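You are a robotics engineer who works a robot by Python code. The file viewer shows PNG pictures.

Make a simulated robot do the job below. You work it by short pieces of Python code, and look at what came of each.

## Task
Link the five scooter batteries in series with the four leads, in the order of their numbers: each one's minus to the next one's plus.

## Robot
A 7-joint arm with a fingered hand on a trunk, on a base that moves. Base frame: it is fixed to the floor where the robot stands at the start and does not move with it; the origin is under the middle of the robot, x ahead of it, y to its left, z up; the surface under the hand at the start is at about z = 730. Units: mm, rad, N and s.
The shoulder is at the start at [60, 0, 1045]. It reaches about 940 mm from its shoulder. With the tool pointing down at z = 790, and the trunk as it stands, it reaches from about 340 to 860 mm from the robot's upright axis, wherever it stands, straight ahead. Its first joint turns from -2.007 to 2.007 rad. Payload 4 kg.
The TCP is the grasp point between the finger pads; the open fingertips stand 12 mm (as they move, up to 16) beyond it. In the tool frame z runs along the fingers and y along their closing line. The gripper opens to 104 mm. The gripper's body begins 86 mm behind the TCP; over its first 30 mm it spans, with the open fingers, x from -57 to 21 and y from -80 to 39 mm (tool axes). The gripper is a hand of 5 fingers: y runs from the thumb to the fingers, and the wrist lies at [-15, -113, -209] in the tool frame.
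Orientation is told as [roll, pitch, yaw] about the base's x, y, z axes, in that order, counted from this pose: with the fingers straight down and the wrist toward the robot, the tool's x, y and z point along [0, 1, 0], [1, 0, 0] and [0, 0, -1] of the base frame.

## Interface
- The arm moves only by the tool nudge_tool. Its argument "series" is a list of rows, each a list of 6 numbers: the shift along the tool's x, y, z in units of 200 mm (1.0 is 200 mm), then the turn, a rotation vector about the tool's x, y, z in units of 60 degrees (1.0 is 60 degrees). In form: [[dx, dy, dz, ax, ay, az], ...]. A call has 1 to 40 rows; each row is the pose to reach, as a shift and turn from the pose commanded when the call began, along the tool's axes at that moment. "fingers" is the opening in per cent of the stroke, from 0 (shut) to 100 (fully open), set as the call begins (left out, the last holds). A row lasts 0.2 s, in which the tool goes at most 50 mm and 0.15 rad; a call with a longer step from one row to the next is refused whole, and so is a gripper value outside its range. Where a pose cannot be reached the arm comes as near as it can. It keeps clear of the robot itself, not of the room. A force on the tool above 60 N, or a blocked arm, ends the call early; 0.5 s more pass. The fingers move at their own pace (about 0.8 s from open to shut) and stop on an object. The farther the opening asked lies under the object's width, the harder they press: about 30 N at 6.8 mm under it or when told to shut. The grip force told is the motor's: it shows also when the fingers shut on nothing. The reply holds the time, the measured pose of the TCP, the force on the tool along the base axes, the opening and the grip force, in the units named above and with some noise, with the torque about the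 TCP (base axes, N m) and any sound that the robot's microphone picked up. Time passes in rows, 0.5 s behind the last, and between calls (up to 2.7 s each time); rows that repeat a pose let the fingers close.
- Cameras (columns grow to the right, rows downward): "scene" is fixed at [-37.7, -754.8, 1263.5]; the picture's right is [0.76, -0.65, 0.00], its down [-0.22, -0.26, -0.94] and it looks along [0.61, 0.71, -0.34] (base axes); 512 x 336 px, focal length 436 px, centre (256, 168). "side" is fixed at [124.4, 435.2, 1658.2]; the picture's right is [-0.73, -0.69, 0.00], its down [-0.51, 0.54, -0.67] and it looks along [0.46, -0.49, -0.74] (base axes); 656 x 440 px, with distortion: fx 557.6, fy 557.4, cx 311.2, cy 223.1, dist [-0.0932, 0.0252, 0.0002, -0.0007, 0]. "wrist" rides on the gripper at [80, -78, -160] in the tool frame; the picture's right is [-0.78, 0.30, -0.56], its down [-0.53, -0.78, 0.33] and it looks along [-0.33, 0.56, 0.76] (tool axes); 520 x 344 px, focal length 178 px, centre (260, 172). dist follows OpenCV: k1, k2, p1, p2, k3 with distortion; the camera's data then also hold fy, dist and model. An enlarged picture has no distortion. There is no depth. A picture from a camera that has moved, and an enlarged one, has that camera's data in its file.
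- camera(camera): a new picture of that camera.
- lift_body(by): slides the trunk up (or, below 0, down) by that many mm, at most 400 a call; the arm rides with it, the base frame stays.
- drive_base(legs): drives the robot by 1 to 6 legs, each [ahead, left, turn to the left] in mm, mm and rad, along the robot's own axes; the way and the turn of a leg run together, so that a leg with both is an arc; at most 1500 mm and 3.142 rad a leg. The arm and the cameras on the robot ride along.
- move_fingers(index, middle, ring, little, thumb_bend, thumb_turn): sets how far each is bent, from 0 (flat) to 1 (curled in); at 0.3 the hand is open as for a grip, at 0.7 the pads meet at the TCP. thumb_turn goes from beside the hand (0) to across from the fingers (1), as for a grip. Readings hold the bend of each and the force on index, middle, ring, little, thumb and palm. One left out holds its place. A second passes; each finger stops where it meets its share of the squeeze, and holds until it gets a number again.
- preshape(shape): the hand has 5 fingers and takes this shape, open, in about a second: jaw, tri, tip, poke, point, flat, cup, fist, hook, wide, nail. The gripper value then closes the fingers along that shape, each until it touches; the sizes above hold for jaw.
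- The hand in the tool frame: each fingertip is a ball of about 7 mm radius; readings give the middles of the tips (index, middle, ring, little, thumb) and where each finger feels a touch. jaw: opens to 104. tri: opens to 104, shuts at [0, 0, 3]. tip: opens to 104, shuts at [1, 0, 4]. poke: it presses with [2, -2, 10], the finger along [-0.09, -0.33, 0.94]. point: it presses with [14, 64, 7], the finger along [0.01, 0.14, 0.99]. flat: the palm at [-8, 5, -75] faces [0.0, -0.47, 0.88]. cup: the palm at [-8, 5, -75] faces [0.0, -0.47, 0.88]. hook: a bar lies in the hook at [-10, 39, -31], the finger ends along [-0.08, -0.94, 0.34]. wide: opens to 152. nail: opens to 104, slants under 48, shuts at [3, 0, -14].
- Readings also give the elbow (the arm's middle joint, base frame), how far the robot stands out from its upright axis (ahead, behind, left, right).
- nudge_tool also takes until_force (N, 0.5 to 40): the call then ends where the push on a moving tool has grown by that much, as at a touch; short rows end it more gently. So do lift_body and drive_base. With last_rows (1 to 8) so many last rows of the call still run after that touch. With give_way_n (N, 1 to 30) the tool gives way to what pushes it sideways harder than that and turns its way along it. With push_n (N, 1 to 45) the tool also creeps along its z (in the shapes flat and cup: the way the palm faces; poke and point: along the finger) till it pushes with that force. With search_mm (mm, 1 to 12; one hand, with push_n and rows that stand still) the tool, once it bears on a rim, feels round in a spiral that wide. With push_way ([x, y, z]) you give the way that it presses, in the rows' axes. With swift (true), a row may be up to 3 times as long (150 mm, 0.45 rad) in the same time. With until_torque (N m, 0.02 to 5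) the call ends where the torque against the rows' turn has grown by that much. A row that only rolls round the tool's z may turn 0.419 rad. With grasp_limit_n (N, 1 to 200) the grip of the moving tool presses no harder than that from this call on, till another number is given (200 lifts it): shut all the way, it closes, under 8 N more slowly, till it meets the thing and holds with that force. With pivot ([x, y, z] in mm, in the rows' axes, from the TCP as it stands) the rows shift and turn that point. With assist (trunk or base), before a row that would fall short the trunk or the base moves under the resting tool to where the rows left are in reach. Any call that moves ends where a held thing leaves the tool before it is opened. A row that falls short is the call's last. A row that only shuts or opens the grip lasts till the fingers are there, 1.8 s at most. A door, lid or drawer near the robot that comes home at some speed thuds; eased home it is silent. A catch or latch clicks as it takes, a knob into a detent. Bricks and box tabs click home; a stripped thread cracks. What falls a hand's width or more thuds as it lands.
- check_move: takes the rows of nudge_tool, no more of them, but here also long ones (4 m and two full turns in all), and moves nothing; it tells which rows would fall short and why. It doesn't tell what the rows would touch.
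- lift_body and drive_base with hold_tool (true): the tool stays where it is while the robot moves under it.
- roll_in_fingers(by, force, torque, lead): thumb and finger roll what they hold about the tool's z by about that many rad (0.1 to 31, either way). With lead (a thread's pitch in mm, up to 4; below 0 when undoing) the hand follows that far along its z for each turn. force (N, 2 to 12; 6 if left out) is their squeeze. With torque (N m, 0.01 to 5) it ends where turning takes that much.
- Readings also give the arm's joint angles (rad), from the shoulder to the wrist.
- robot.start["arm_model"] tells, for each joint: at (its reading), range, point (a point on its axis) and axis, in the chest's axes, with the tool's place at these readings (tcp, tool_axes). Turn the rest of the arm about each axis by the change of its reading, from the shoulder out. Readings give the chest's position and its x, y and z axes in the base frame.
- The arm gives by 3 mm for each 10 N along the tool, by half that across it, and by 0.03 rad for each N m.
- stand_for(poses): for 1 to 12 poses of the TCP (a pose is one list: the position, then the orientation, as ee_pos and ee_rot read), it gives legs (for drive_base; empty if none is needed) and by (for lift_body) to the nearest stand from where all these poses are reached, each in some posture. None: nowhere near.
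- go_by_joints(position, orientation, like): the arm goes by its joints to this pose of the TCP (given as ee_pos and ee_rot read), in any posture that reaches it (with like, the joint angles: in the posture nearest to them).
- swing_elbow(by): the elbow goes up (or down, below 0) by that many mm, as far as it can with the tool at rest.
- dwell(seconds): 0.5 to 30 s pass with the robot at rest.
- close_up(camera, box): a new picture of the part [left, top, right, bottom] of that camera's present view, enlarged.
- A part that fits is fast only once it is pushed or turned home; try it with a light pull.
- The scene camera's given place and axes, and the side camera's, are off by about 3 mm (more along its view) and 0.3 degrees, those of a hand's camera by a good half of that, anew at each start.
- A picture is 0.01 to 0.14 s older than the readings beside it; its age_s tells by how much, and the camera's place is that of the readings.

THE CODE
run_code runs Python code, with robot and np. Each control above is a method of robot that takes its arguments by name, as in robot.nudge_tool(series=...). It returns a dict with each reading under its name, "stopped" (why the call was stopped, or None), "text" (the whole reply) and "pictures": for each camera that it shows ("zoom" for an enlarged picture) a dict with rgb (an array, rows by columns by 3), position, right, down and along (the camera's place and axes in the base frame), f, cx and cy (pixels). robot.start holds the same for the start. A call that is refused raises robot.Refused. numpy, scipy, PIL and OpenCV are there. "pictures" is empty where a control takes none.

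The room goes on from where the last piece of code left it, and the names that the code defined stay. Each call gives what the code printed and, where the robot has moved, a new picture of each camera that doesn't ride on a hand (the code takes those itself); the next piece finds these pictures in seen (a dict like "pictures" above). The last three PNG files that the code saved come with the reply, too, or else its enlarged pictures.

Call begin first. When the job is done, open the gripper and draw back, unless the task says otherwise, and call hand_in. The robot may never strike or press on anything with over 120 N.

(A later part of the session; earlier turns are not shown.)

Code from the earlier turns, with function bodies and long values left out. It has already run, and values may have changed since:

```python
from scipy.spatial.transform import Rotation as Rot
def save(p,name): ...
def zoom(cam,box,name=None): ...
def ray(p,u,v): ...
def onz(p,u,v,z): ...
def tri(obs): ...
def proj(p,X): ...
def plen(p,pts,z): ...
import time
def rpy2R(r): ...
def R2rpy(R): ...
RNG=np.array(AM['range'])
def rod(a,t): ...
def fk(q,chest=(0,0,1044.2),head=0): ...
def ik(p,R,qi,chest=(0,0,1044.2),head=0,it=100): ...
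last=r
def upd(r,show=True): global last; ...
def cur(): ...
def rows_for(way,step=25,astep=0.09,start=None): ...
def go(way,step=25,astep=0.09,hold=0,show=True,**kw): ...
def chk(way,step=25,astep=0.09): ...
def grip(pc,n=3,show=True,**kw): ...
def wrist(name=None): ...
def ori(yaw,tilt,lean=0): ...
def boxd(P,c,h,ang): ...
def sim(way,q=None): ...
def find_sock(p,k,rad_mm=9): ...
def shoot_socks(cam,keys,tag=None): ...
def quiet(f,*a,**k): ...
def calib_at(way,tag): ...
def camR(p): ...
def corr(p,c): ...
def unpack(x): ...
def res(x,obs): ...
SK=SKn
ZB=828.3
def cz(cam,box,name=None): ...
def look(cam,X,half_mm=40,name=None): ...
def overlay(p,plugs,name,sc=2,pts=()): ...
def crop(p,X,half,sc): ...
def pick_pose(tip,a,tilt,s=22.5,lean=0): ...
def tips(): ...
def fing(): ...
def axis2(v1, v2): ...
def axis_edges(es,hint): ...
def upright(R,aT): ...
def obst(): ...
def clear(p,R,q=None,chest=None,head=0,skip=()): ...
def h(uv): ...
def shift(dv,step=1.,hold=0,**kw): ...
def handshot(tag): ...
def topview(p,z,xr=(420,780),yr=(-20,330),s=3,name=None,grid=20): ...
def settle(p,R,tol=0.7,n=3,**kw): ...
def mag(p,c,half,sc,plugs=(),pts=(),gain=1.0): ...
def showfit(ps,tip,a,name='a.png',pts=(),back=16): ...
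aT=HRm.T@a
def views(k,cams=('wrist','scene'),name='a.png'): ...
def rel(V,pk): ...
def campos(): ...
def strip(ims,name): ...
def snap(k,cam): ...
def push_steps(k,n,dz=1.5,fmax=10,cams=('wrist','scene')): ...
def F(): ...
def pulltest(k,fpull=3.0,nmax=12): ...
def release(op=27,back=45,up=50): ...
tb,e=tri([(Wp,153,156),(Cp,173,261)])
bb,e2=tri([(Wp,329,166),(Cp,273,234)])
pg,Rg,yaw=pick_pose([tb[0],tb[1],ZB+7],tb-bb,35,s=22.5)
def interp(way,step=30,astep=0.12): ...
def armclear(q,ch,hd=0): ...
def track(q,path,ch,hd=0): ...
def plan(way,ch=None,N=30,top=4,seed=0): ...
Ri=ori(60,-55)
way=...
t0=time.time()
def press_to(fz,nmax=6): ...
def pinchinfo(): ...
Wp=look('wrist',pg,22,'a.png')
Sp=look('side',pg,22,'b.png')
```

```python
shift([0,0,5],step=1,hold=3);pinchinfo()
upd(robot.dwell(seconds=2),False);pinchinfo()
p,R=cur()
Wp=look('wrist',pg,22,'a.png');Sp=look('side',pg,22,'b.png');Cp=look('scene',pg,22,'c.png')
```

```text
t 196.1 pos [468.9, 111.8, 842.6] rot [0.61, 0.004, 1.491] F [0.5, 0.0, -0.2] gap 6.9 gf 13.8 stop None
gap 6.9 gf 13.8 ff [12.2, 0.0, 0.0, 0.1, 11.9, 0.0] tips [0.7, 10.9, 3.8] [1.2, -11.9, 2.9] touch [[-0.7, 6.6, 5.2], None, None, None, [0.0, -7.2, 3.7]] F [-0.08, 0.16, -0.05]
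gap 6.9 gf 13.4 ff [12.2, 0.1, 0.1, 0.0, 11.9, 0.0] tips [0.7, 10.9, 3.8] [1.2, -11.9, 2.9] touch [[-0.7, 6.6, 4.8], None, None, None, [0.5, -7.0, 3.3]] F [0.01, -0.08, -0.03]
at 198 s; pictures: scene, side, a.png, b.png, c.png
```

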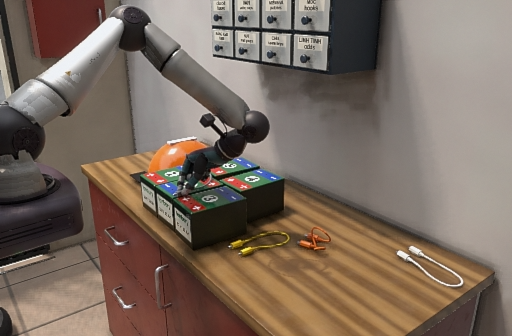

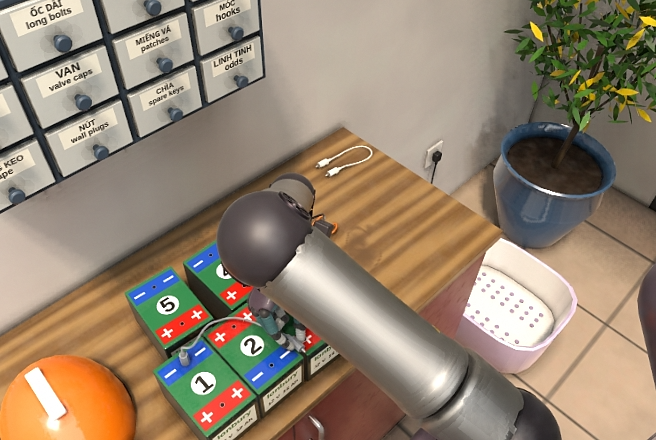

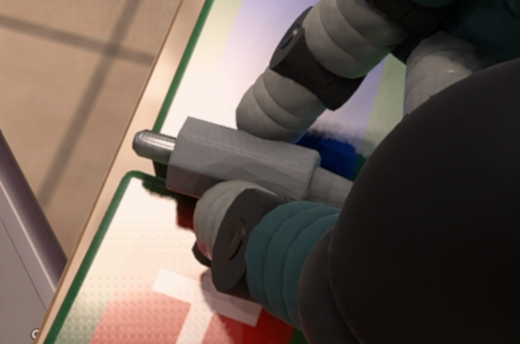

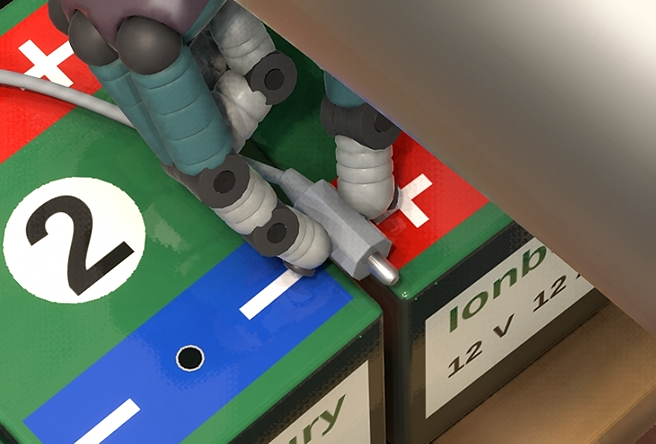

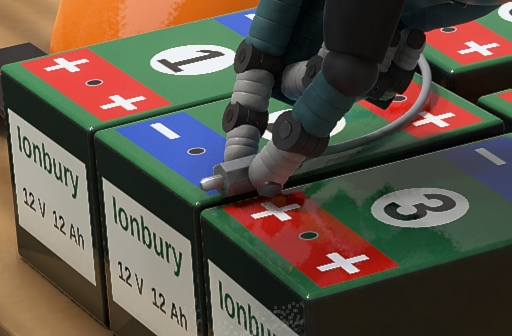

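```python
p,R=cur();Hp,HRm=p,R
tip,e=tri([(Wp,133,142),(Sp,391,280),(Cp,202,185)]);tipT=R.T@(tip-p);print(tip,e,tipT)
Rs=ori(85,35)
way=[(p+[0,0,35],R),([560,140,890],ori(85,15)),([640,180,880],ori(85,20)),([606,188,858],Rs)]
o=plan([cur()]+way+[([606,188,837],Rs)],N=0);w,e,q=sim(way)
if w[0]>20 and e<0.005: go(way,step=12,astep=0.06,hold=2)
pinchinfo();print(last['joint angles'])
Wp=look('wrist',[604,188,845],50,'a.png');Sp=look('side',[610,200,845],60,'b.png');Cp=look('scene',[604,188,850],50,'c.png')
```

```text
[443.8  113.51 836.87] [0.01, 0.05, 0.04] [17.39 -0.27 19.03]
current posture True 14 / 14 margin 0.14 clear 3 jump 0.16 [-0.23  1.24 -0.69  1.03 -1.96 -1.84  1.39]
0 margin 0.14 clear 3 jump 0.16 [-0.26  1.04 -0.79  1.6  -2.15 -1.76  0.97] [-0.23  1.24 -0.69  1.03 -1.96 -1.84  1.39]
sim: clear (3.5, 'cab') err 0.0001 q [-0.23  1.2  -0.7   1.03 -1.97 -1.87  1.41]
gap 6.9 gf 13.4 ff [12.2, 0.1, 0.1, 0.0, 11.9, 0.0] tips [0.7, 10.9, 3.8] [1.2, -11.9, 2.9] touch [[-0.7, 6.6, 4.8], None, None, None, [0.5, -7.0, 3.3]] F [0.01, -0.08, -0.03]
[-0.262, 1.035, -0.794, 1.592, -2.15, -1.759, 0.969]
at 198 s; pictures: a.png, b.png, c.png
```

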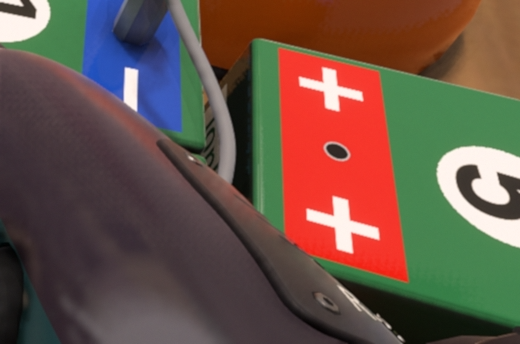

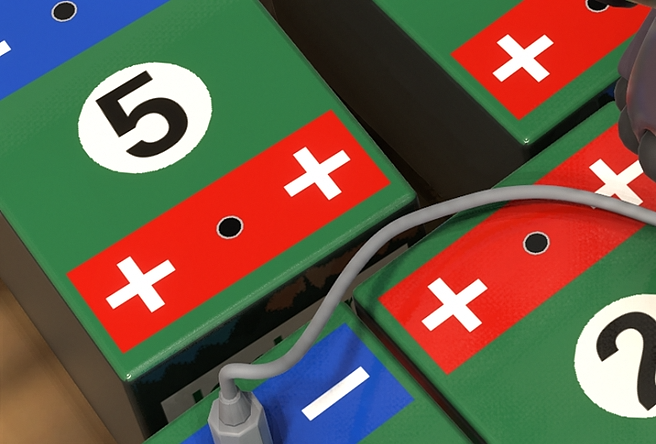

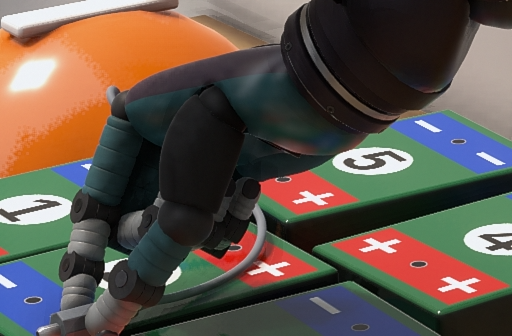

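```python
way=[(p+[0,0,22],R),([560,135,865],Rs),([630,170,858],Rs),([606,188,854],Rs)]
w,e,q=sim(way)
if w[0]>15 and e<0.005:
    go(way,step=8,astep=0.06,hold=2)
    pinchinfo();print(last['joint angles'])
    Wp=look('wrist',[604,188,845],50,'a.png');Sp=look('side',[610,200,845],60,'b.png');Cp=look('scene',[604,188,850],50,'c.png')
```

```text
sim: clear (28.7, 'bat5') err 0.0001 q [-0.23  1.21 -0.7   1.03 -1.97 -1.86  1.4 ]
t 204.5 pos [607.1, 190.0, 854.2] rot [0.605, -0.002, 1.485] F [0.2, -0.5, -0.2] gap 6.6 gf 13.4 stop None
gap 6.6 gf 13.4 ff [12.3, 0.1, 0.1, 0.0, 12.1, 0.1] tips [0.7, 10.9, 3.8] [1.2, -11.9, 2.9] touch [[-0.2, 7.0, 4.5], None, None, None, [-0.2, -7.2, 4.8]] F [-0.43, -0.12, 0.13]
[-0.173, 1.164, -0.565, 1.03, -2.07, -1.808, 1.429]
at 204 s; pictures: scene, side, a.png, b.png, c.png
```

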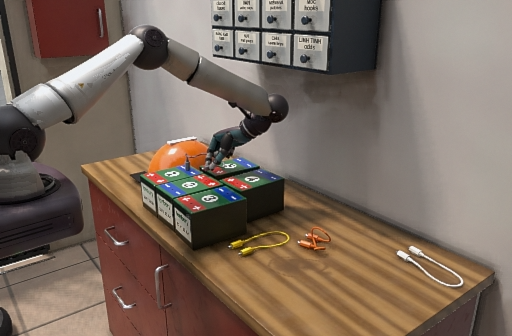

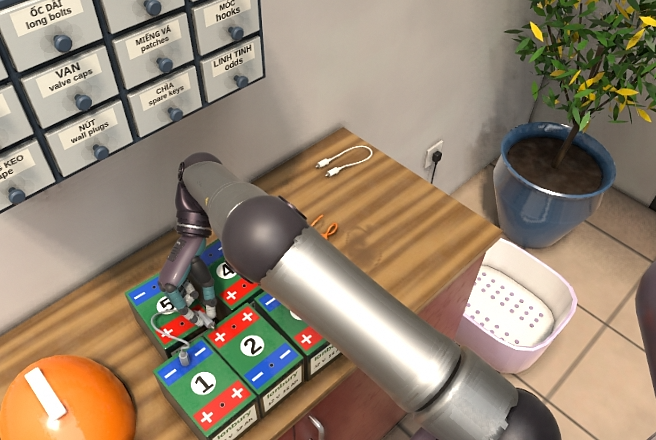

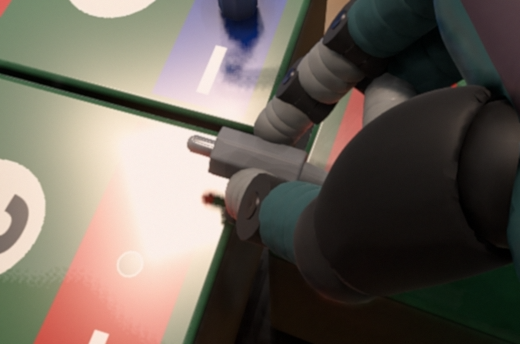

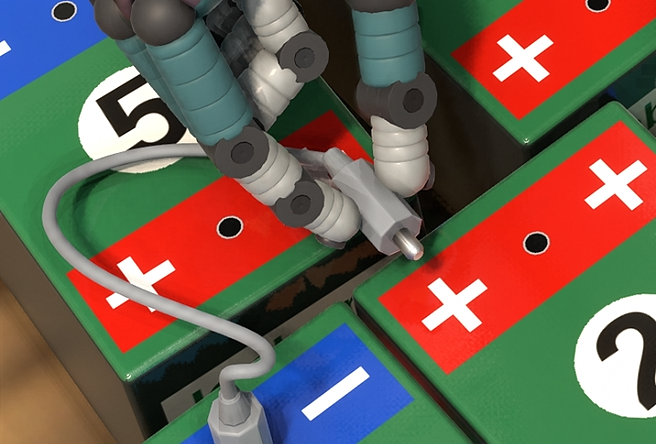

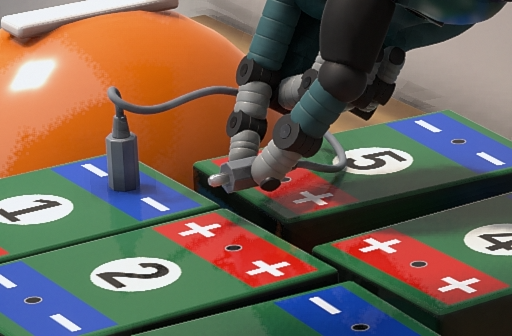

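```python
tip,e=tri([(Wp,188,141),(Sp,416,256),(Cp,209,181)]);print(tip,e)
ax=np.array([-np.sin(np.radians(85)),np.cos(np.radians(85)),0]);c=tip-ax*22.5;print(c)
tc=np.array([603.8,189,ZB+7])
shift([tc[0]-c[0],tc[1]-c[1],tc[2]-c[2]+4],step=3,hold=2)
shift([0,0,-7],step=1,until_force=1.5);pinchinfo()
Wp=look('wrist',[604,188,835],22,'a.png');Sp=look('side',[604,188,835],22,'b.png');Cp=look('scene',[604,188,835],22,'c.png')
```

```text
[581.01 191.84 848.18] [0.44, 0.18, 0.4]
[603.43 189.88 848.18]
t 205.6 pos [606.1, 187.8, 846.3] rot [0.605, -0.002, 1.485] F [1.5, 0.7, 0.6] gap 6.6 gf 14.2 stop None
t 207.6 pos [607.1, 188.0, 842.3] rot [0.605, -0.002, 1.485] F [0.2, -0.2, 0.0] gap 6.5 gf 15.1 stop stopped in row 7: the force on the tool changed by as much as was asked; the commanded pose now lies on the row's line, as far along as the tool got
gap 6.5 gf 15.1 ff [12.9, 0.0, 0.1, 0.0, 13.2, 0.0] tips [3.3, 12.1, 4.5] [1.2, -10.7, 2.5] touch [[2.6, 7.5, 4.9], None, None, None, [1.2, -6.0, 4.9]] F None
at 208 s; pictures: scene, side, a.png, b.png, c.png
```

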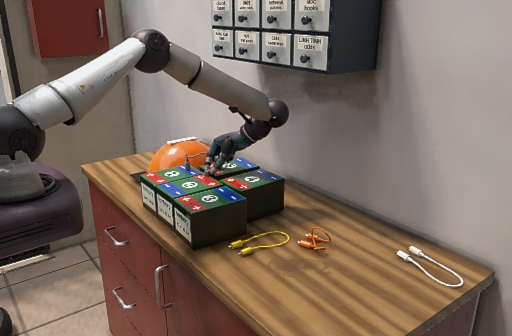

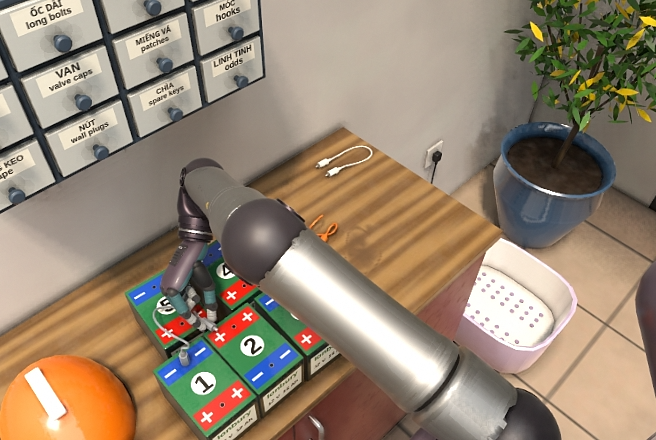

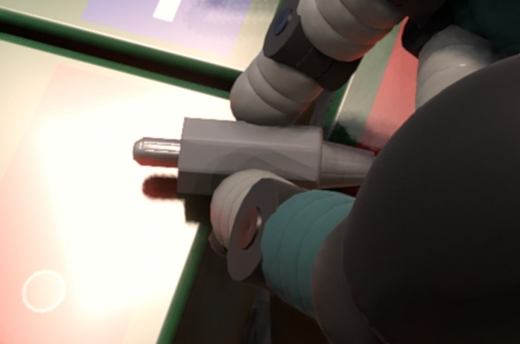

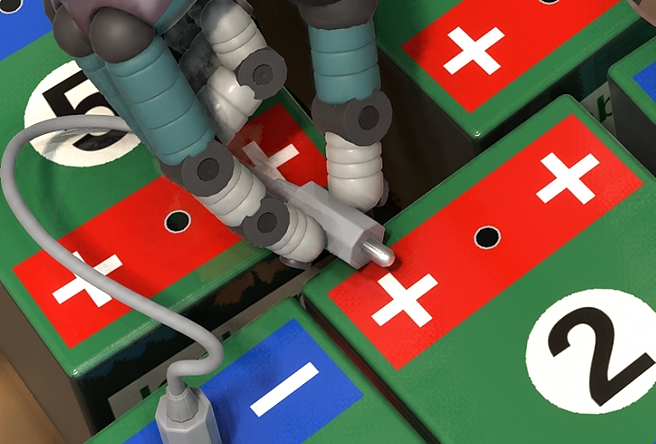

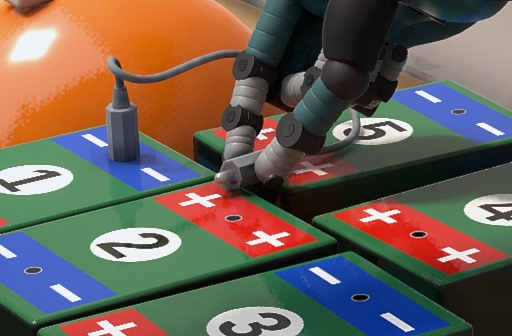

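```python
grip(19,n=4);print(tips())
Wp=look('wrist',[604,188,835],22,'a.png');Sp=look('side',[604,188,835],22,'b.png');Cp=look('scene',[604,188,835],22,'c.png')
```

```text
t 209.8 pos [606.9, 188.1, 842.6] rot [0.605, -0.002, 1.485] F [-0.4, -0.2, 0.7] gap 20.8 gf 0.1 stop None
[array([604.58, 205.37, 840.15]), array([603.65, 170.22, 840.1 ])]
at 210 s; pictures: scene, side, a.png, b.png, c.png
```

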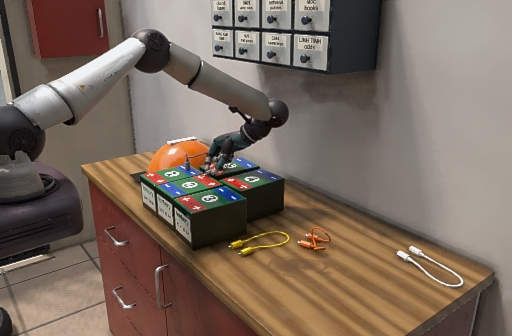

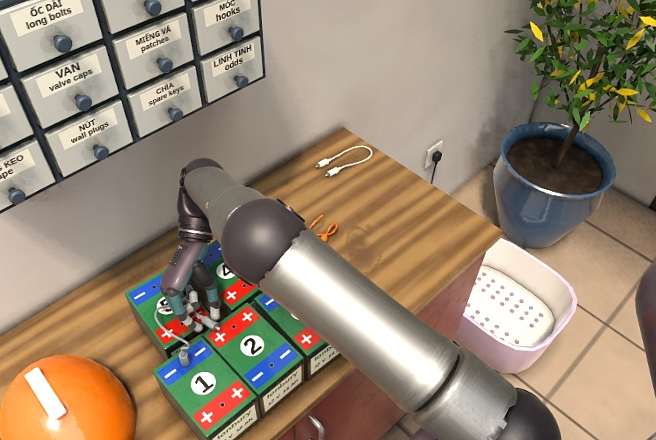

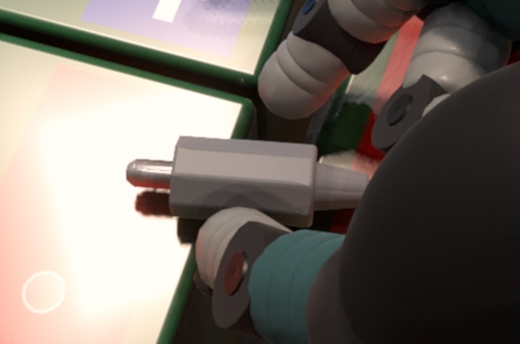

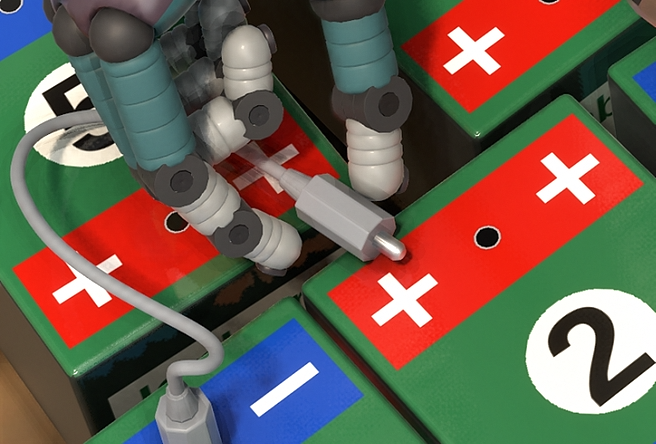

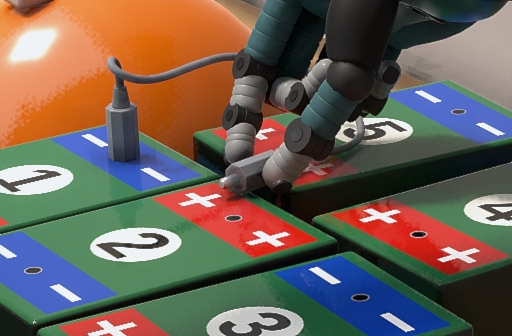

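```python
tb,e=tri([(Wp,127,170),(Sp,402,254),(Cp,222,182)]);bb,e2=tri([(Wp,368,186),(Sp,283,175)]);ab=(tb-bb)/np.linalg.norm(tb-bb)
print(tb,e,bb,e2,ab,np.degrees(np.arctan2(ab[1],ab[0]))-90,tb-ab*22.5)
def truetips():
    p,R=cur();return [p+R@(np.array(last['fingertips'][0])+[0,-0.8,1.8]),p+R@(np.array(last['fingertips'][4])+[0,0.8,1.8])]
print(truetips())
p,R=cur()
go([(p+[1.2,-2,0],ori(89,35))],step=2,astep=0.03,hold=1)
shift([0,0,-5],step=1,hold=2,until_force=3);pinchinfo();print(truetips())
Wp=look('wrist',[604,188,835],22,'a.png');Sp=look('side',[604,188,835],22,'b.png');Cp=look('scene',[604,188,835],22,'c.png')
```

```text
[579.88 181.84 836.27] [0.37, 0.53, 0.42] [624.37 188.66 836.85] [0.12, 0.12] [-0.99 -0.15 -0.01] -261.28112324444476 [602.12 185.25 836.56]
[array([603.5 , 204.66, 838.66]), array([602.7 , 171.11, 838.62])]
t 210.8 pos [608.6, 186.4, 842.1] rot [0.61, 0.003, 1.552] F [-0.8, -0.1, 0.4] gap 20.8 gf 0.2 stop None
t 212.5 pos [607.6, 187.2, 837.6] rot [0.61, 0.003, 1.553] F [-0.1, -0.5, 1.1] gap 20.8 gf 0.0 stop None
gap 20.8 gf 0.0 ff [0.0, 0.0, 0.0, 0.1, 0.7, 0.0] tips [1.7, 17.0, 4.2] [0.0, -18.1, 3.0] touch [None, None, None, None, [-5.0, -14.2, 7.1]] F [-0.43, 0.46, 0.11]
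[array([603.06, 203.47, 833.61]), array([604.54, 169.94, 833.72])]
at 213 s; pictures: scene, side, a.png, b.png, c.png
```

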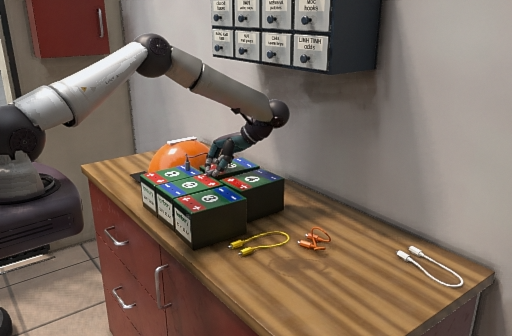

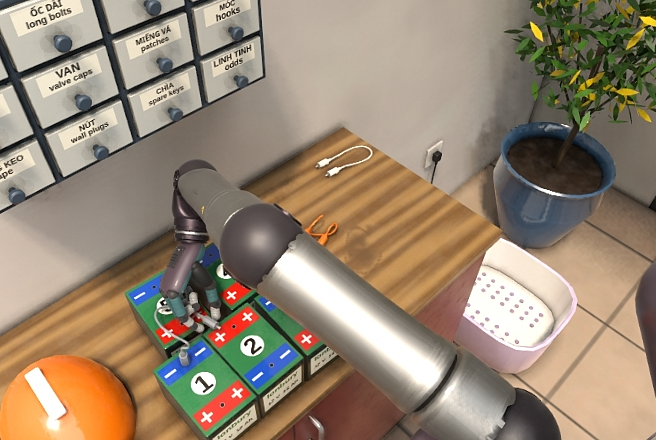

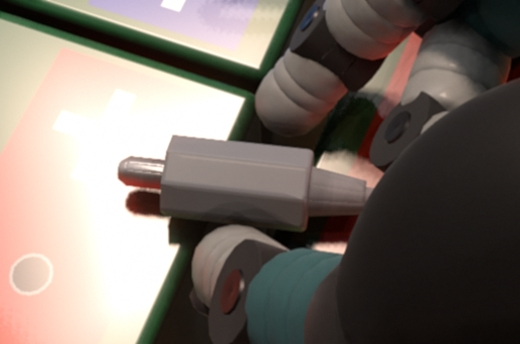

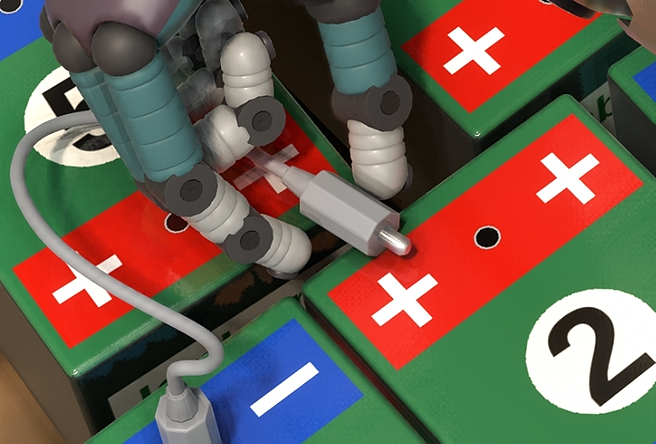

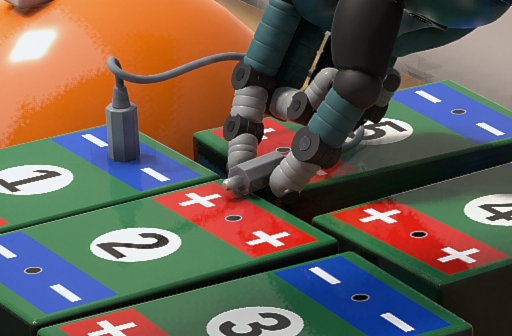

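```python
shift([-1,-1,0],hold=1,show=False)
grip(0,n=5);pinchinfo()
shift([0,0,8],step=1.5,hold=3);upd(robot.dwell(seconds=1),False);pinchinfo()
p,R=cur()
Wp=look('wrist',p,22,'a.png');Sp=look('side',p,22,'b.png');Cp=look('scene',p,22,'c.png')
```

```text
t 215.2 pos [607.9, 183.4, 836.2] rot [0.61, 0.003, 1.553] F [-0.6, -0.2, -0.3] gap 11.5 gf 13.4 stop None
gap 11.5 gf 13.4 ff [11.4, 0.0, 0.0, 0.1, 11.5, 0.1] tips [1.1, 13.1, 4.4] [0.5, -10.8, 2.8] touch [[1.0, 8.8, 2.4], None, None, None, [1.9, -6.0, 1.9]] F [-0.09, -0.18, 0.31]
t 217.1 pos [607.2, 184.9, 845.1] rot [0.61, 0.003, 1.553] F [-0.6, 0.3, 0.0] gap 11.5 gf 13.7 stop None
gap 11.5 gf 13.2 ff [11.5, 0.1, 0.0, 0.0, 11.4, 0.0] tips [1.1, 13.1, 4.4] [0.5, -10.8, 2.8] touch [[1.4, 8.5, 2.2], None, None, None, [1.8, -6.1, 1.9]] F [-0.09, -0.11, -0.08]
at 218 s; pictures: scene, side, a.png, b.png, c.png
```

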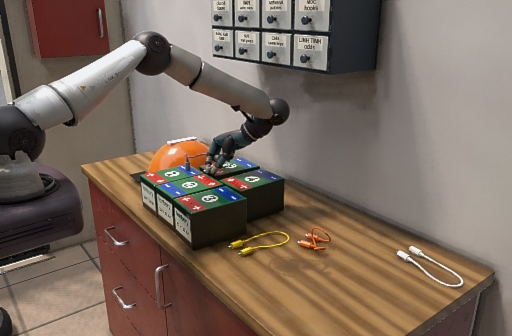

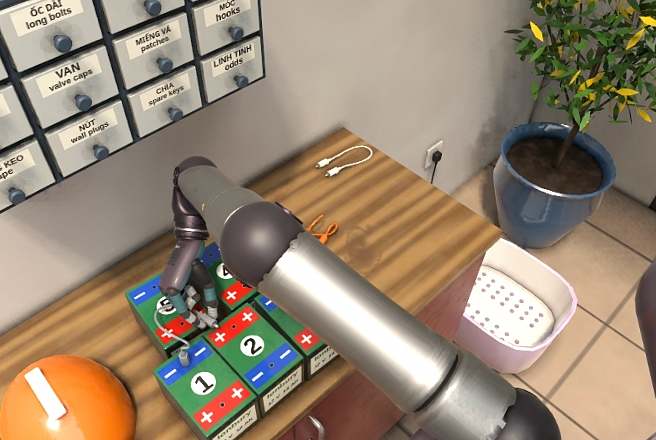

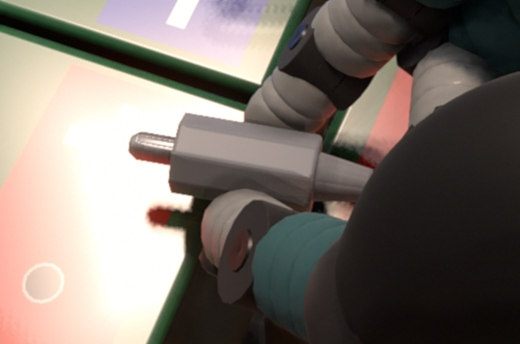

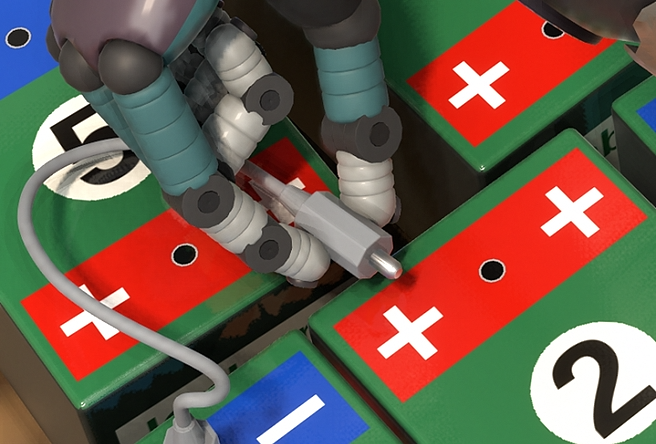

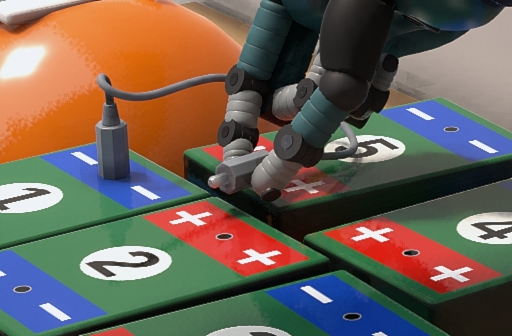

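```python
shift([0,0,-4],step=1.5,hold=1,show=False)
grip(0,n=5,grasp_limit_n=200);pinchinfo()
if last['finger_force']<20:
    grip(8,n=5);pinchinfo()
    grip(0,n=5);pinchinfo()
```

```text
t 220.3 pos [607.7, 184.2, 840.6] rot [0.61, 0.003, 1.553] F [-0.7, 0.3, 0.0] gap 11.5 gf 13.3 stop None
gap 11.5 gf 13.3 ff [11.4, 0.0, 0.1, 0.0, 11.5, 0.1] tips [1.1, 13.1, 4.4] [0.5, -10.8, 2.8] touch [[0.6, 8.9, 2.8], None, None, None, [1.4, -6.4, 2.2]] F [0.24, 0.16, -0.14]
t 221.6 pos [607.7, 184.2, 840.6] rot [0.61, 0.003, 1.553] F [0.1, -0.2, -0.2] gap 12.1 gf 7.2 stop None
gap 12.1 gf 7.2 ff [6.2, 0.0, 0.1, 0.0, 6.0, 0.0] tips [1.1, 13.1, 4.4] [-0.5, -12.4, 3.9] touch [[1.2, 8.4, 3.8], None, None, None, [1.1, -7.0, 1.7]] F [-0.01, -0.05, -0.15]
t 222.8 pos [607.7, 184.2, 840.6] rot [0.61, 0.003, 1.553] F [-0.9, -0.5, 0.5] gap 12.0 gf 13.2 stop None
gap 12.0 gf 13.2 ff [11.9, 0.0, 0.0, 0.1, 11.5, 0.0] tips [0.5, 12.6, 2.4] [-0.5, -12.4, 3.9] touch [[0.2, 8.5, 3.1], None, None, None, [1.0, -7.3, 1.8]] F [0.01, 0.02, -0.09]
at 223 s; pictures: scene, side
```

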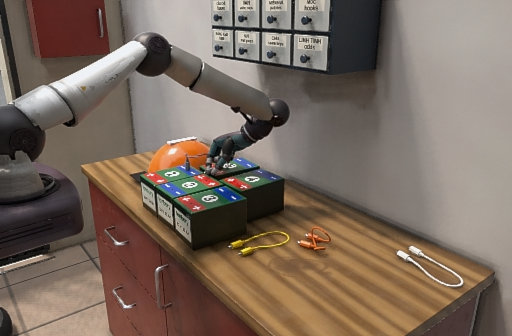

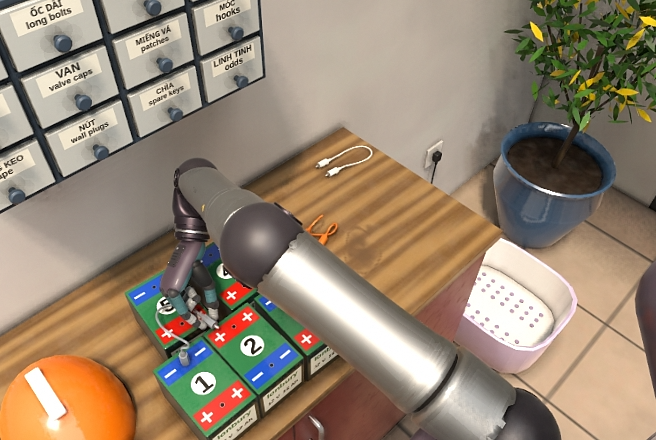

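```python
def touchavg(n=5):
    T=[];
    for i in range(n):
        r=upd(robot.dwell(seconds=0.5),False)
        if r.get('touch') and r['touch'][0] and r['touch'][4]: T.append([r['touch'][0],r['touch'][4]])
    print('touch avg',np.mean(T,0).round(1).tolist() if T else None,'gap',last['finger_gap'],'gf',last['finger_force'],'F',last['mean force'])
touchavg()
shift([0,0,-5.5],step=1,until_force=1.5);pinchinfo()
grip(18,n=4);pinchinfo();print(truetips())
Wp=look('wrist',[604,188,835],22,'a.png');Sp=look('side',[604,188,835],22,'b.png');Cp=look('scene',[604,188,835],22,'c.png')
```

```text
touch avg [[1.0, 7.9, 3.2], [1.2, -7.1, 2.0]] gap 12.0 gf 13.5 F [0.63, -0.32, 0.07]
t 227.3 pos [608.3, 184.9, 837.3] rot [0.61, 0.003, 1.553] F [-1.1, -0.9, 0.6] gap 12.1 gf 13.5 stop stopped in row 6: the force on the tool changed by as much as was asked; the commanded pose now lies on the row's line, as far along as the tool got
gap 12.1 gf 13.5 ff [12.5, 0.1, 0.0, 0.1, 13.2, 0.0] tips [0.5, 12.6, 2.4] [1.0, -11.6, 3.1] touch [[1.0, 8.1, 2.9], None, None, None, [0.4, -7.1, 1.2]] F None
t 228.7 pos [606.2, 184.9, 836.6] rot [0.61, 0.003, 1.553] F [0.6, -0.6, 1.3] gap 18.4 gf 0.1 stop None
gap 18.4 gf 0.1 ff [1.0, 0.0, 0.0, 0.0, 0.1, 0.0] tips [0.1, 15.0, 2.5] [1.1, -15.1, 3.2] touch [[1.7, 16.1, 11.9], None, None, None, None] F [0.3, -0.1, 0.87]
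[array([603.91, 199.13, 833.09]), array([602.18, 170.66, 833.17])]
at 229 s; pictures: scene, side, a.png, b.png, c.png
```

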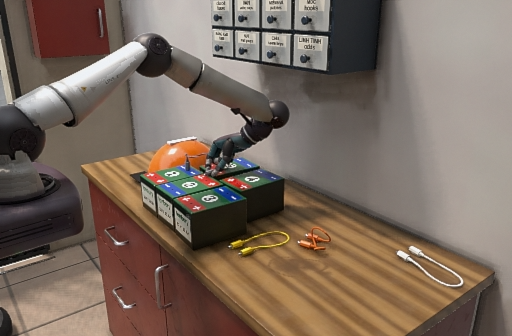

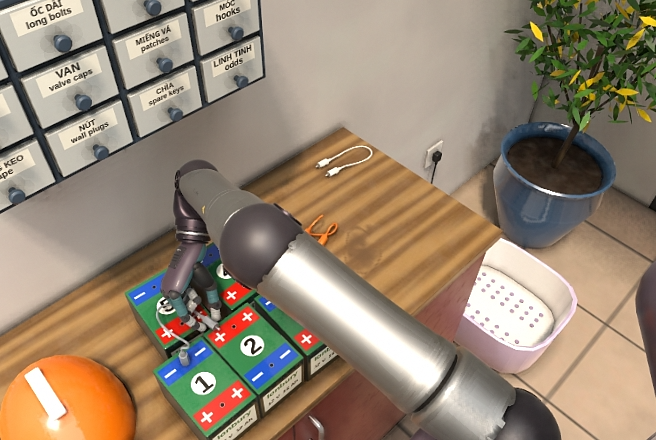

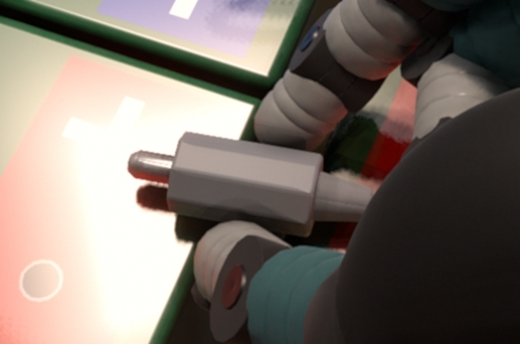

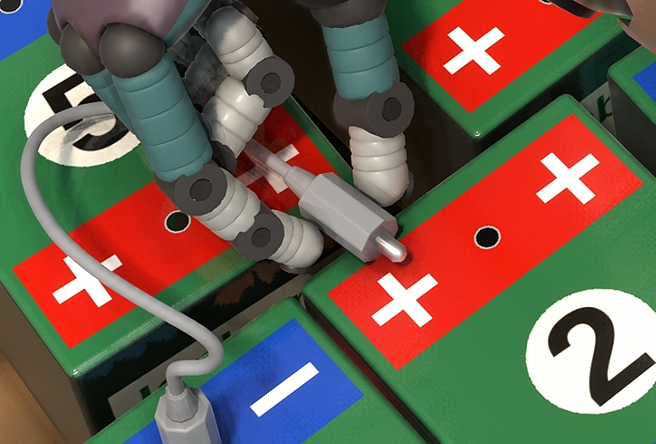

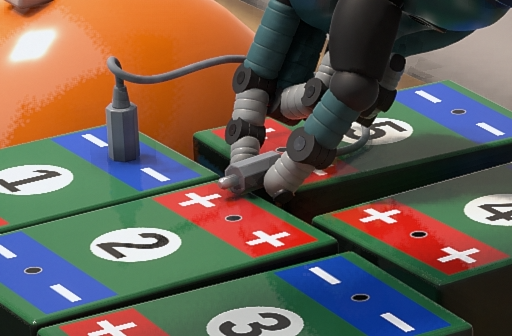

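```python
grip(0,n=5);pinchinfo();touchavg(3)
Wp=look('wrist',[604,188,835],22,'a.png')
```

```text
t 230.2 pos [607.3, 184.5, 836.6] rot [0.61, 0.003, 1.553] F [0.2, -0.1, 0.5] gap 10.7 gf 13.3 stop None
gap 10.7 gf 13.3 ff [11.8, 0.0, 0.0, 0.1, 12.9, 0.0] tips [2.2, 11.8, 4.2] [1.8, -10.9, 3.4] touch [[1.7, 8.5, 2.9], None, None, None, [1.4, -7.8, 3.0]] F [-0.03, 0.0, 1.11]
touch avg [[1.9, 8.2, 2.9], [1.2, -7.4, 2.9]] gap 10.8 gf 13.3 F [-0.35, 0.5, 0.32]
at 232 s; pictures: scene, side, a.png
```

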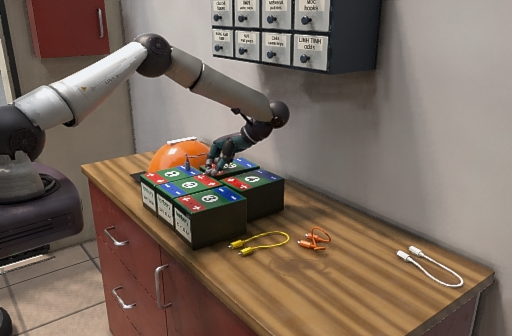

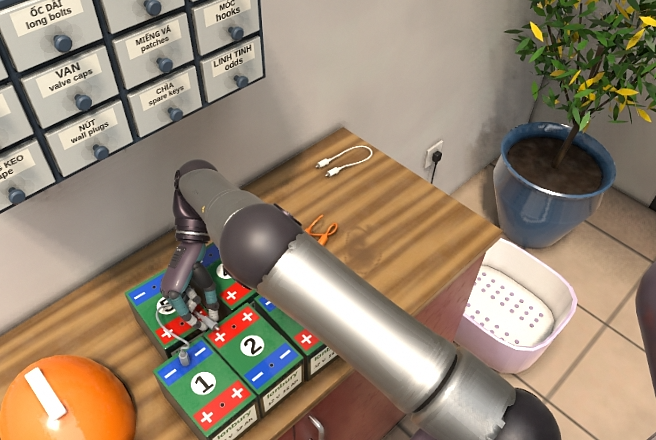

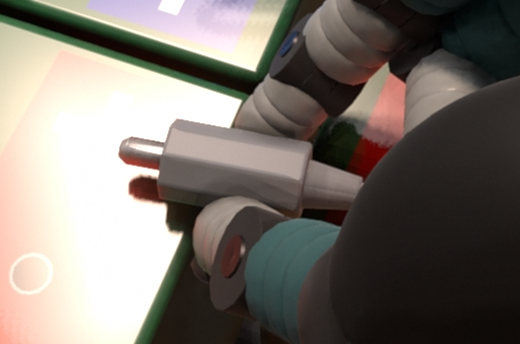

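```python
press_to(5);pinchinfo()
grip(0,n=4);pinchinfo()
shift([0,0,1.5],hold=2);pinchinfo()
grip(23,n=4,grasp_limit_n=200);pinchinfo()
for pc in (15,11,8,4,0):
    grip(pc,n=4,show=False);print(pc,end=' ');pinchinfo()
```

```text
press [1.17 0.12 4.49] [607.4, 185.5, 834.8] [33.0, 0.0, 0.0, 0.1, 28.9, 0.0] [[2.0, 9.1, 3.4], None, None, None, [1.7, -6.7, 2.1]]
gap 10.1 gf 29.7 ff [33.0, 0.0, 0.0, 0.1, 28.9, 0.0] tips [1.6, 11.5, 3.1] [2.3, -9.5, 1.8] touch [[2.0, 9.1, 3.4], None, None, None, [1.7, -6.7, 2.1]] F [1.17, 0.12, 4.49]
t 236.2 pos [607.4, 185.6, 834.7] rot [0.61, 0.001, 1.552] F [1.3, -0.3, 5.1] gap 10.4 gf 29.9 stop None
gap 10.4 gf 29.9 ff [33.3, 0.0, 0.0, 0.1, 29.2, 0.0] tips [1.6, 11.5, 3.1] [2.3, -9.5, 1.8] touch [[2.2, 9.1, 4.6], None, None, None, [2.1, -6.1, 1.7]] F [1.15, 0.03, 4.79]
t 237.5 pos [607.1, 183.6, 837.3] rot [0.61, 0.003, 1.553] F [-0.2, 0.4, 1.6] gap 12.4 gf 13.5 stop None
gap 12.4 gf 13.5 ff [12.5, 0.0, 0.0, 0.1, 14.0, 0.1] tips [1.6, 11.5, 3.1] [0.9, -10.8, 3.0] touch [[0.6, 8.1, 1.6], None, None, None, [1.0, -6.7, 3.4]] F [0.51, 0.71, 0.76]
t 239.3 pos [607.4, 183.9, 837.6] rot [0.61, 0.003, 1.553] F [0.8, -0.4, 1.4] gap 25.6 gf 0.0 stop None
gap 25.6 gf 0.0 ff [2.1, 0.0, 0.1, 0.0, 0.0, 0.0] tips [-0.2, 18.0, 3.5] [0.7, -19.8, 1.4] touch [[3.4, 19.7, 12.5], None, None, None, None] F [0.19, -0.15, 0.88]
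15 gap 15.5 gf 4.2 ff [5.1, 0.0, 0.0, 0.0, 5.3, 0.0] tips [1.3, 11.1, 3.9] [1.5, -12.4, 2.1] touch [[1.2, 7.5, 2.7], None, None, None, [1.0, -8.4, 1.1]] F [0.13, -0.04, 1.16]
11 gap 12.7 gf 8.8 ff [8.4, 0.0, 0.0, 0.0, 8.5, 0.0] tips [0.5, 11.5, 3.7] [1.5, -12.4, 2.1] touch [[0.8, 8.5, 2.9], None, None, None, [1.4, -8.4, 1.9]] F [0.01, -0.05, 0.96]
8 gap 11.0 gf 12.8 ff [14.0, 0.0, 0.0, 0.1, 13.6, 0.1] tips [1.3, 11.5, 3.3] [1.1, -11.8, 3.2] touch [[1.4, 8.2, 4.6], None, None, None, [1.2, -7.9, 2.6]] F [0.38, 0.19, 1.27]
4 gap 8.9 gf 22.5 ff [23.9, 0.1, 0.0, 0.0, 22.1, 0.0] tips [1.3, 11.5, 3.3] [0.8, -11.8, 2.1] touch [[0.5, 7.4, 5.0], None, None, None, [0.9, -7.5, 2.5]] F [0.18, -0.43, 1.58]
0 gap 8.9 gf 30.1 ff [28.5, 0.0, 0.0, 0.1, 26.9, 0.1] tips [1.3, 11.5, 3.3] [0.8, -11.8, 2.1] touch [[0.9, 8.2, 3.7], None, None, None, [0.8, -6.7, 2.8]] F [0.64, 0.12, 1.67]
at 247 s; pictures: scene, side
```

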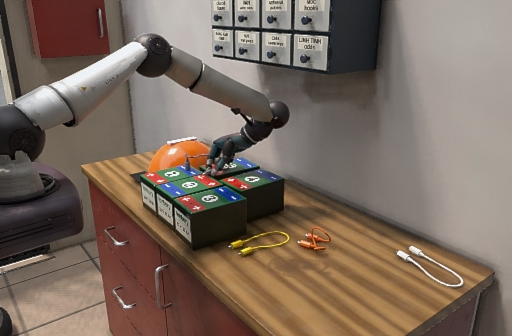

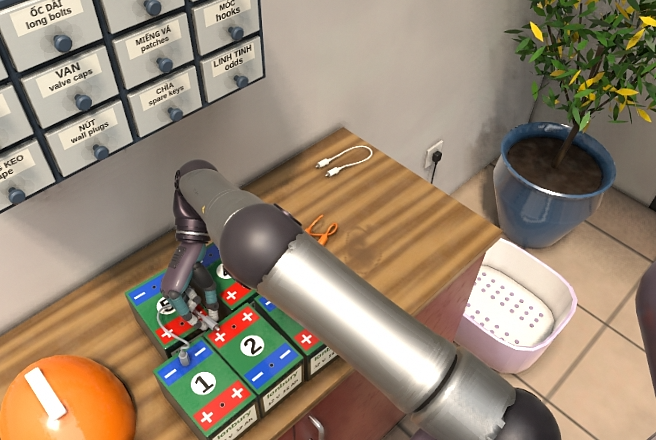

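```python
shift([0,0,8],step=1.5,hold=3);touchavg(4)
p,R=cur();Wp=look('wrist',p,22,'a.png')
```

```text
t 248.8 pos [607.8, 185.3, 844.7] rot [0.61, 0.003, 1.553] F [0.4, -0.7, -0.4] gap 8.9 gf 30.4 stop None
touch avg [[1.0, 8.2, 2.8], [1.1, -7.0, 1.8]] gap 8.9 gf 30.7 F [0.24, -0.1, -0.47]
at 251 s; pictures: scene, side, a.png
```

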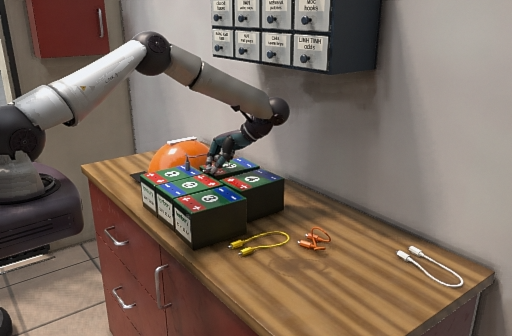

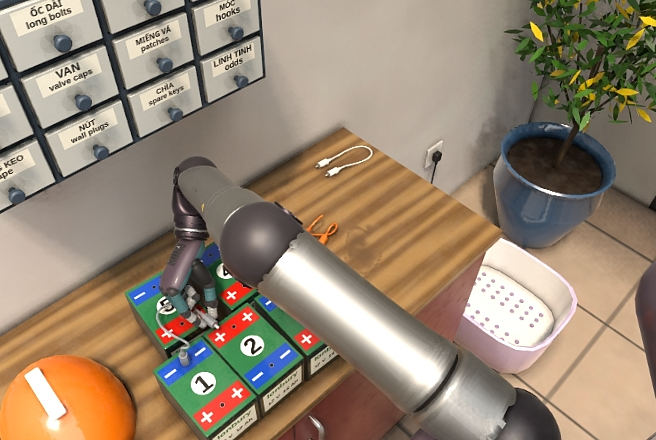

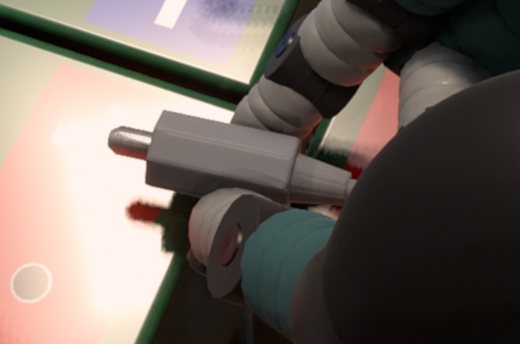

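```python
p,R=cur();Ri=ori(55,-55)
way=[(p+[0,0,15],R),([590,175,875],ori(75,5)),(SK['2+']+[0,3,45],Ri)]
o=plan([cur()]+way+[(SK['2+']+[0,3,17],Ri)],N=0);w,e,q=sim(way);print(clear(SK['2+']+[0,3,17],Ri))
if w[0]>10 and e<0.005:
    go(way,step=10,astep=0.06,hold=2);pinchinfo();print(last['joint angles'])
    p,R=cur();Hp,HRm=p,R
    Wh=look('wrist',p+[0,0,-12],22);Sh=look('side',p,22,'b.png');Ch=look('scene',p+[0,0,-12],22)
    showfit([Wh,Ch],p+R@tipT,R@aT,'a.png')
```

```text
current posture True 18 / 18 margin 0.15 clear 34 jump 0.3 [-0.88  0.83 -0.75  2.38 -0.11 -0.99 -0.56]
0 margin 0.15 clear 34 jump 0.3 [-0.17  1.21 -0.57  0.98 -2.09 -1.84  1.4 ] [-0.88  0.83 -0.75  2.38 -0.11 -0.99 -0.56]
sim: clear (34.2, 'cab') err 0.0001 q [-0.91  0.71 -0.81  2.4  -0.17 -0.9  -0.58]
(13.1, 'bat2')
t 257.9 pos [568.8, 162.3, 872.4] rot [-0.959, -0.002, 0.964] F [0.5, 1.2, -0.5] gap 10.4 gf 13.8 stop None
gap 10.4 gf 13.8 ff [11.9, 0.1, 0.0, 0.0, 11.7, 0.0] tips [1.3, 11.5, 3.3] [0.3, -12.2, 3.2] touch [[1.0, 7.3, 3.0], None, None, None, [0.7, -7.3, 1.5]] F [0.17, -0.23, 0.31]
[-0.932, 0.737, -0.843, 2.393, -0.194, -0.913, -0.538]
at 258 s; pictures: scene, side, b.png, a.png
```

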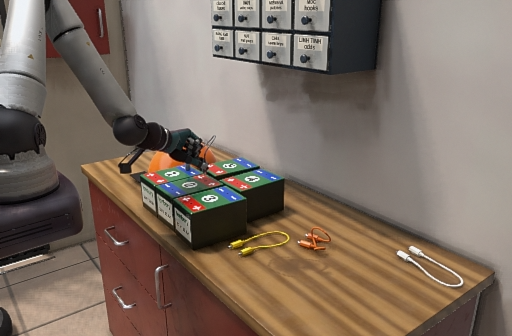

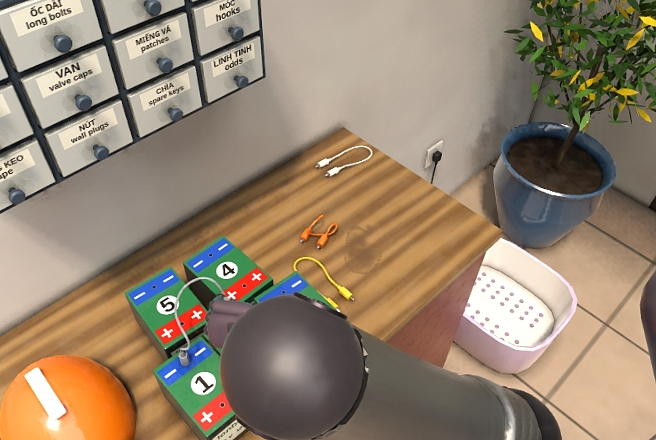

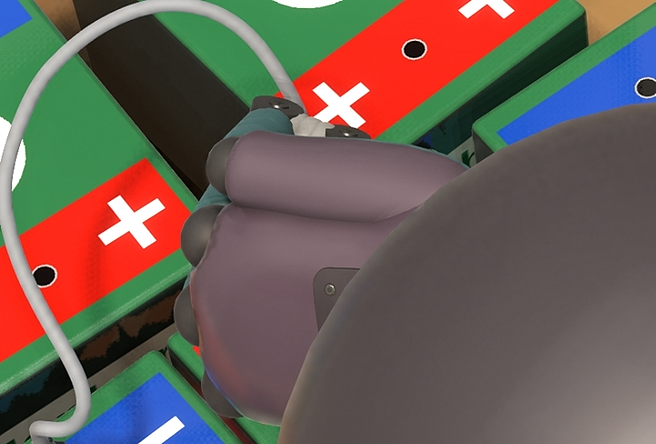

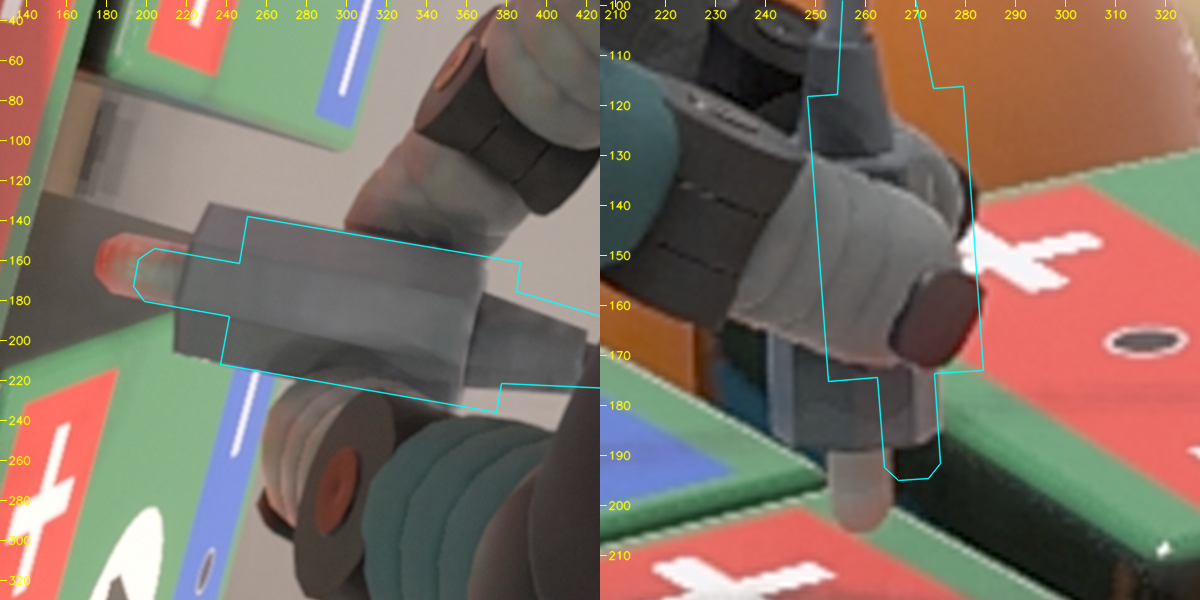

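```python
def inhand(tips_,edges):
    global tipT,aT
    tip,e=tri(tips_);a=axis_edges(edges,np.array([0,0,-1]))
    tipT=HRm.T@(tip-Hp);aT=HRm.T@a;print('tip',tip,e,'tipT',tipT,'aT',aT)
    showfit([t[0] for t in tips_],tip,a,'c.png');return tip,a
def approach(k,hgt=5):
    # relative move from the pose of the in-hand measurement
    Ri=upright(HRm,aT);pin=SK[k]-Ri@tipT;print('clear',clear(pin-[0,0,10],Ri))
    rows=rows_for([(pin+[0,0,max(hgt,12)],Ri),(pin+[0,0,hgt],Ri)],4,0.04,start=(Hp,HRm));rows+=[rows[-1]]*2
    upd(robot.nudge_tool(series=rows,until_force=3.0))
inhand([(Wh,174,160),(Ch,259,205.5)],[(Wh,(231,131),(369,157)),(Ch,(259,205.5),(255.5,106))])
approach('2+');V=views('2+')
```

```text
axis [-0.07 -0.08 -0.99] sv [1.2  0.75]
tip [568.11 159.82 843.85] [0.67, 0.67] tipT [22.88 -2.48 17.09] aT [ 0.82 -0.11  0.57]
clear (16.6, 'bat2')
t 259.4 pos [570.2, 157.7, 861.2] rot [-0.962, -0.104, 0.965] F [0.7, -0.1, -0.9] gap 10.6 gf 13.4 stop None
wrist tip [211.04 166.5 ] sock [188.56 156.78] [192.65 159.53]
scene tip [259.9  191.09] sock [256.75 199.73] [256.84 199.95]
tip-sock [ 1.1  -1.18  4.25] axis [-0. -0. -1.]
at 259 s; pictures: scene, side, c.png, a.png
```

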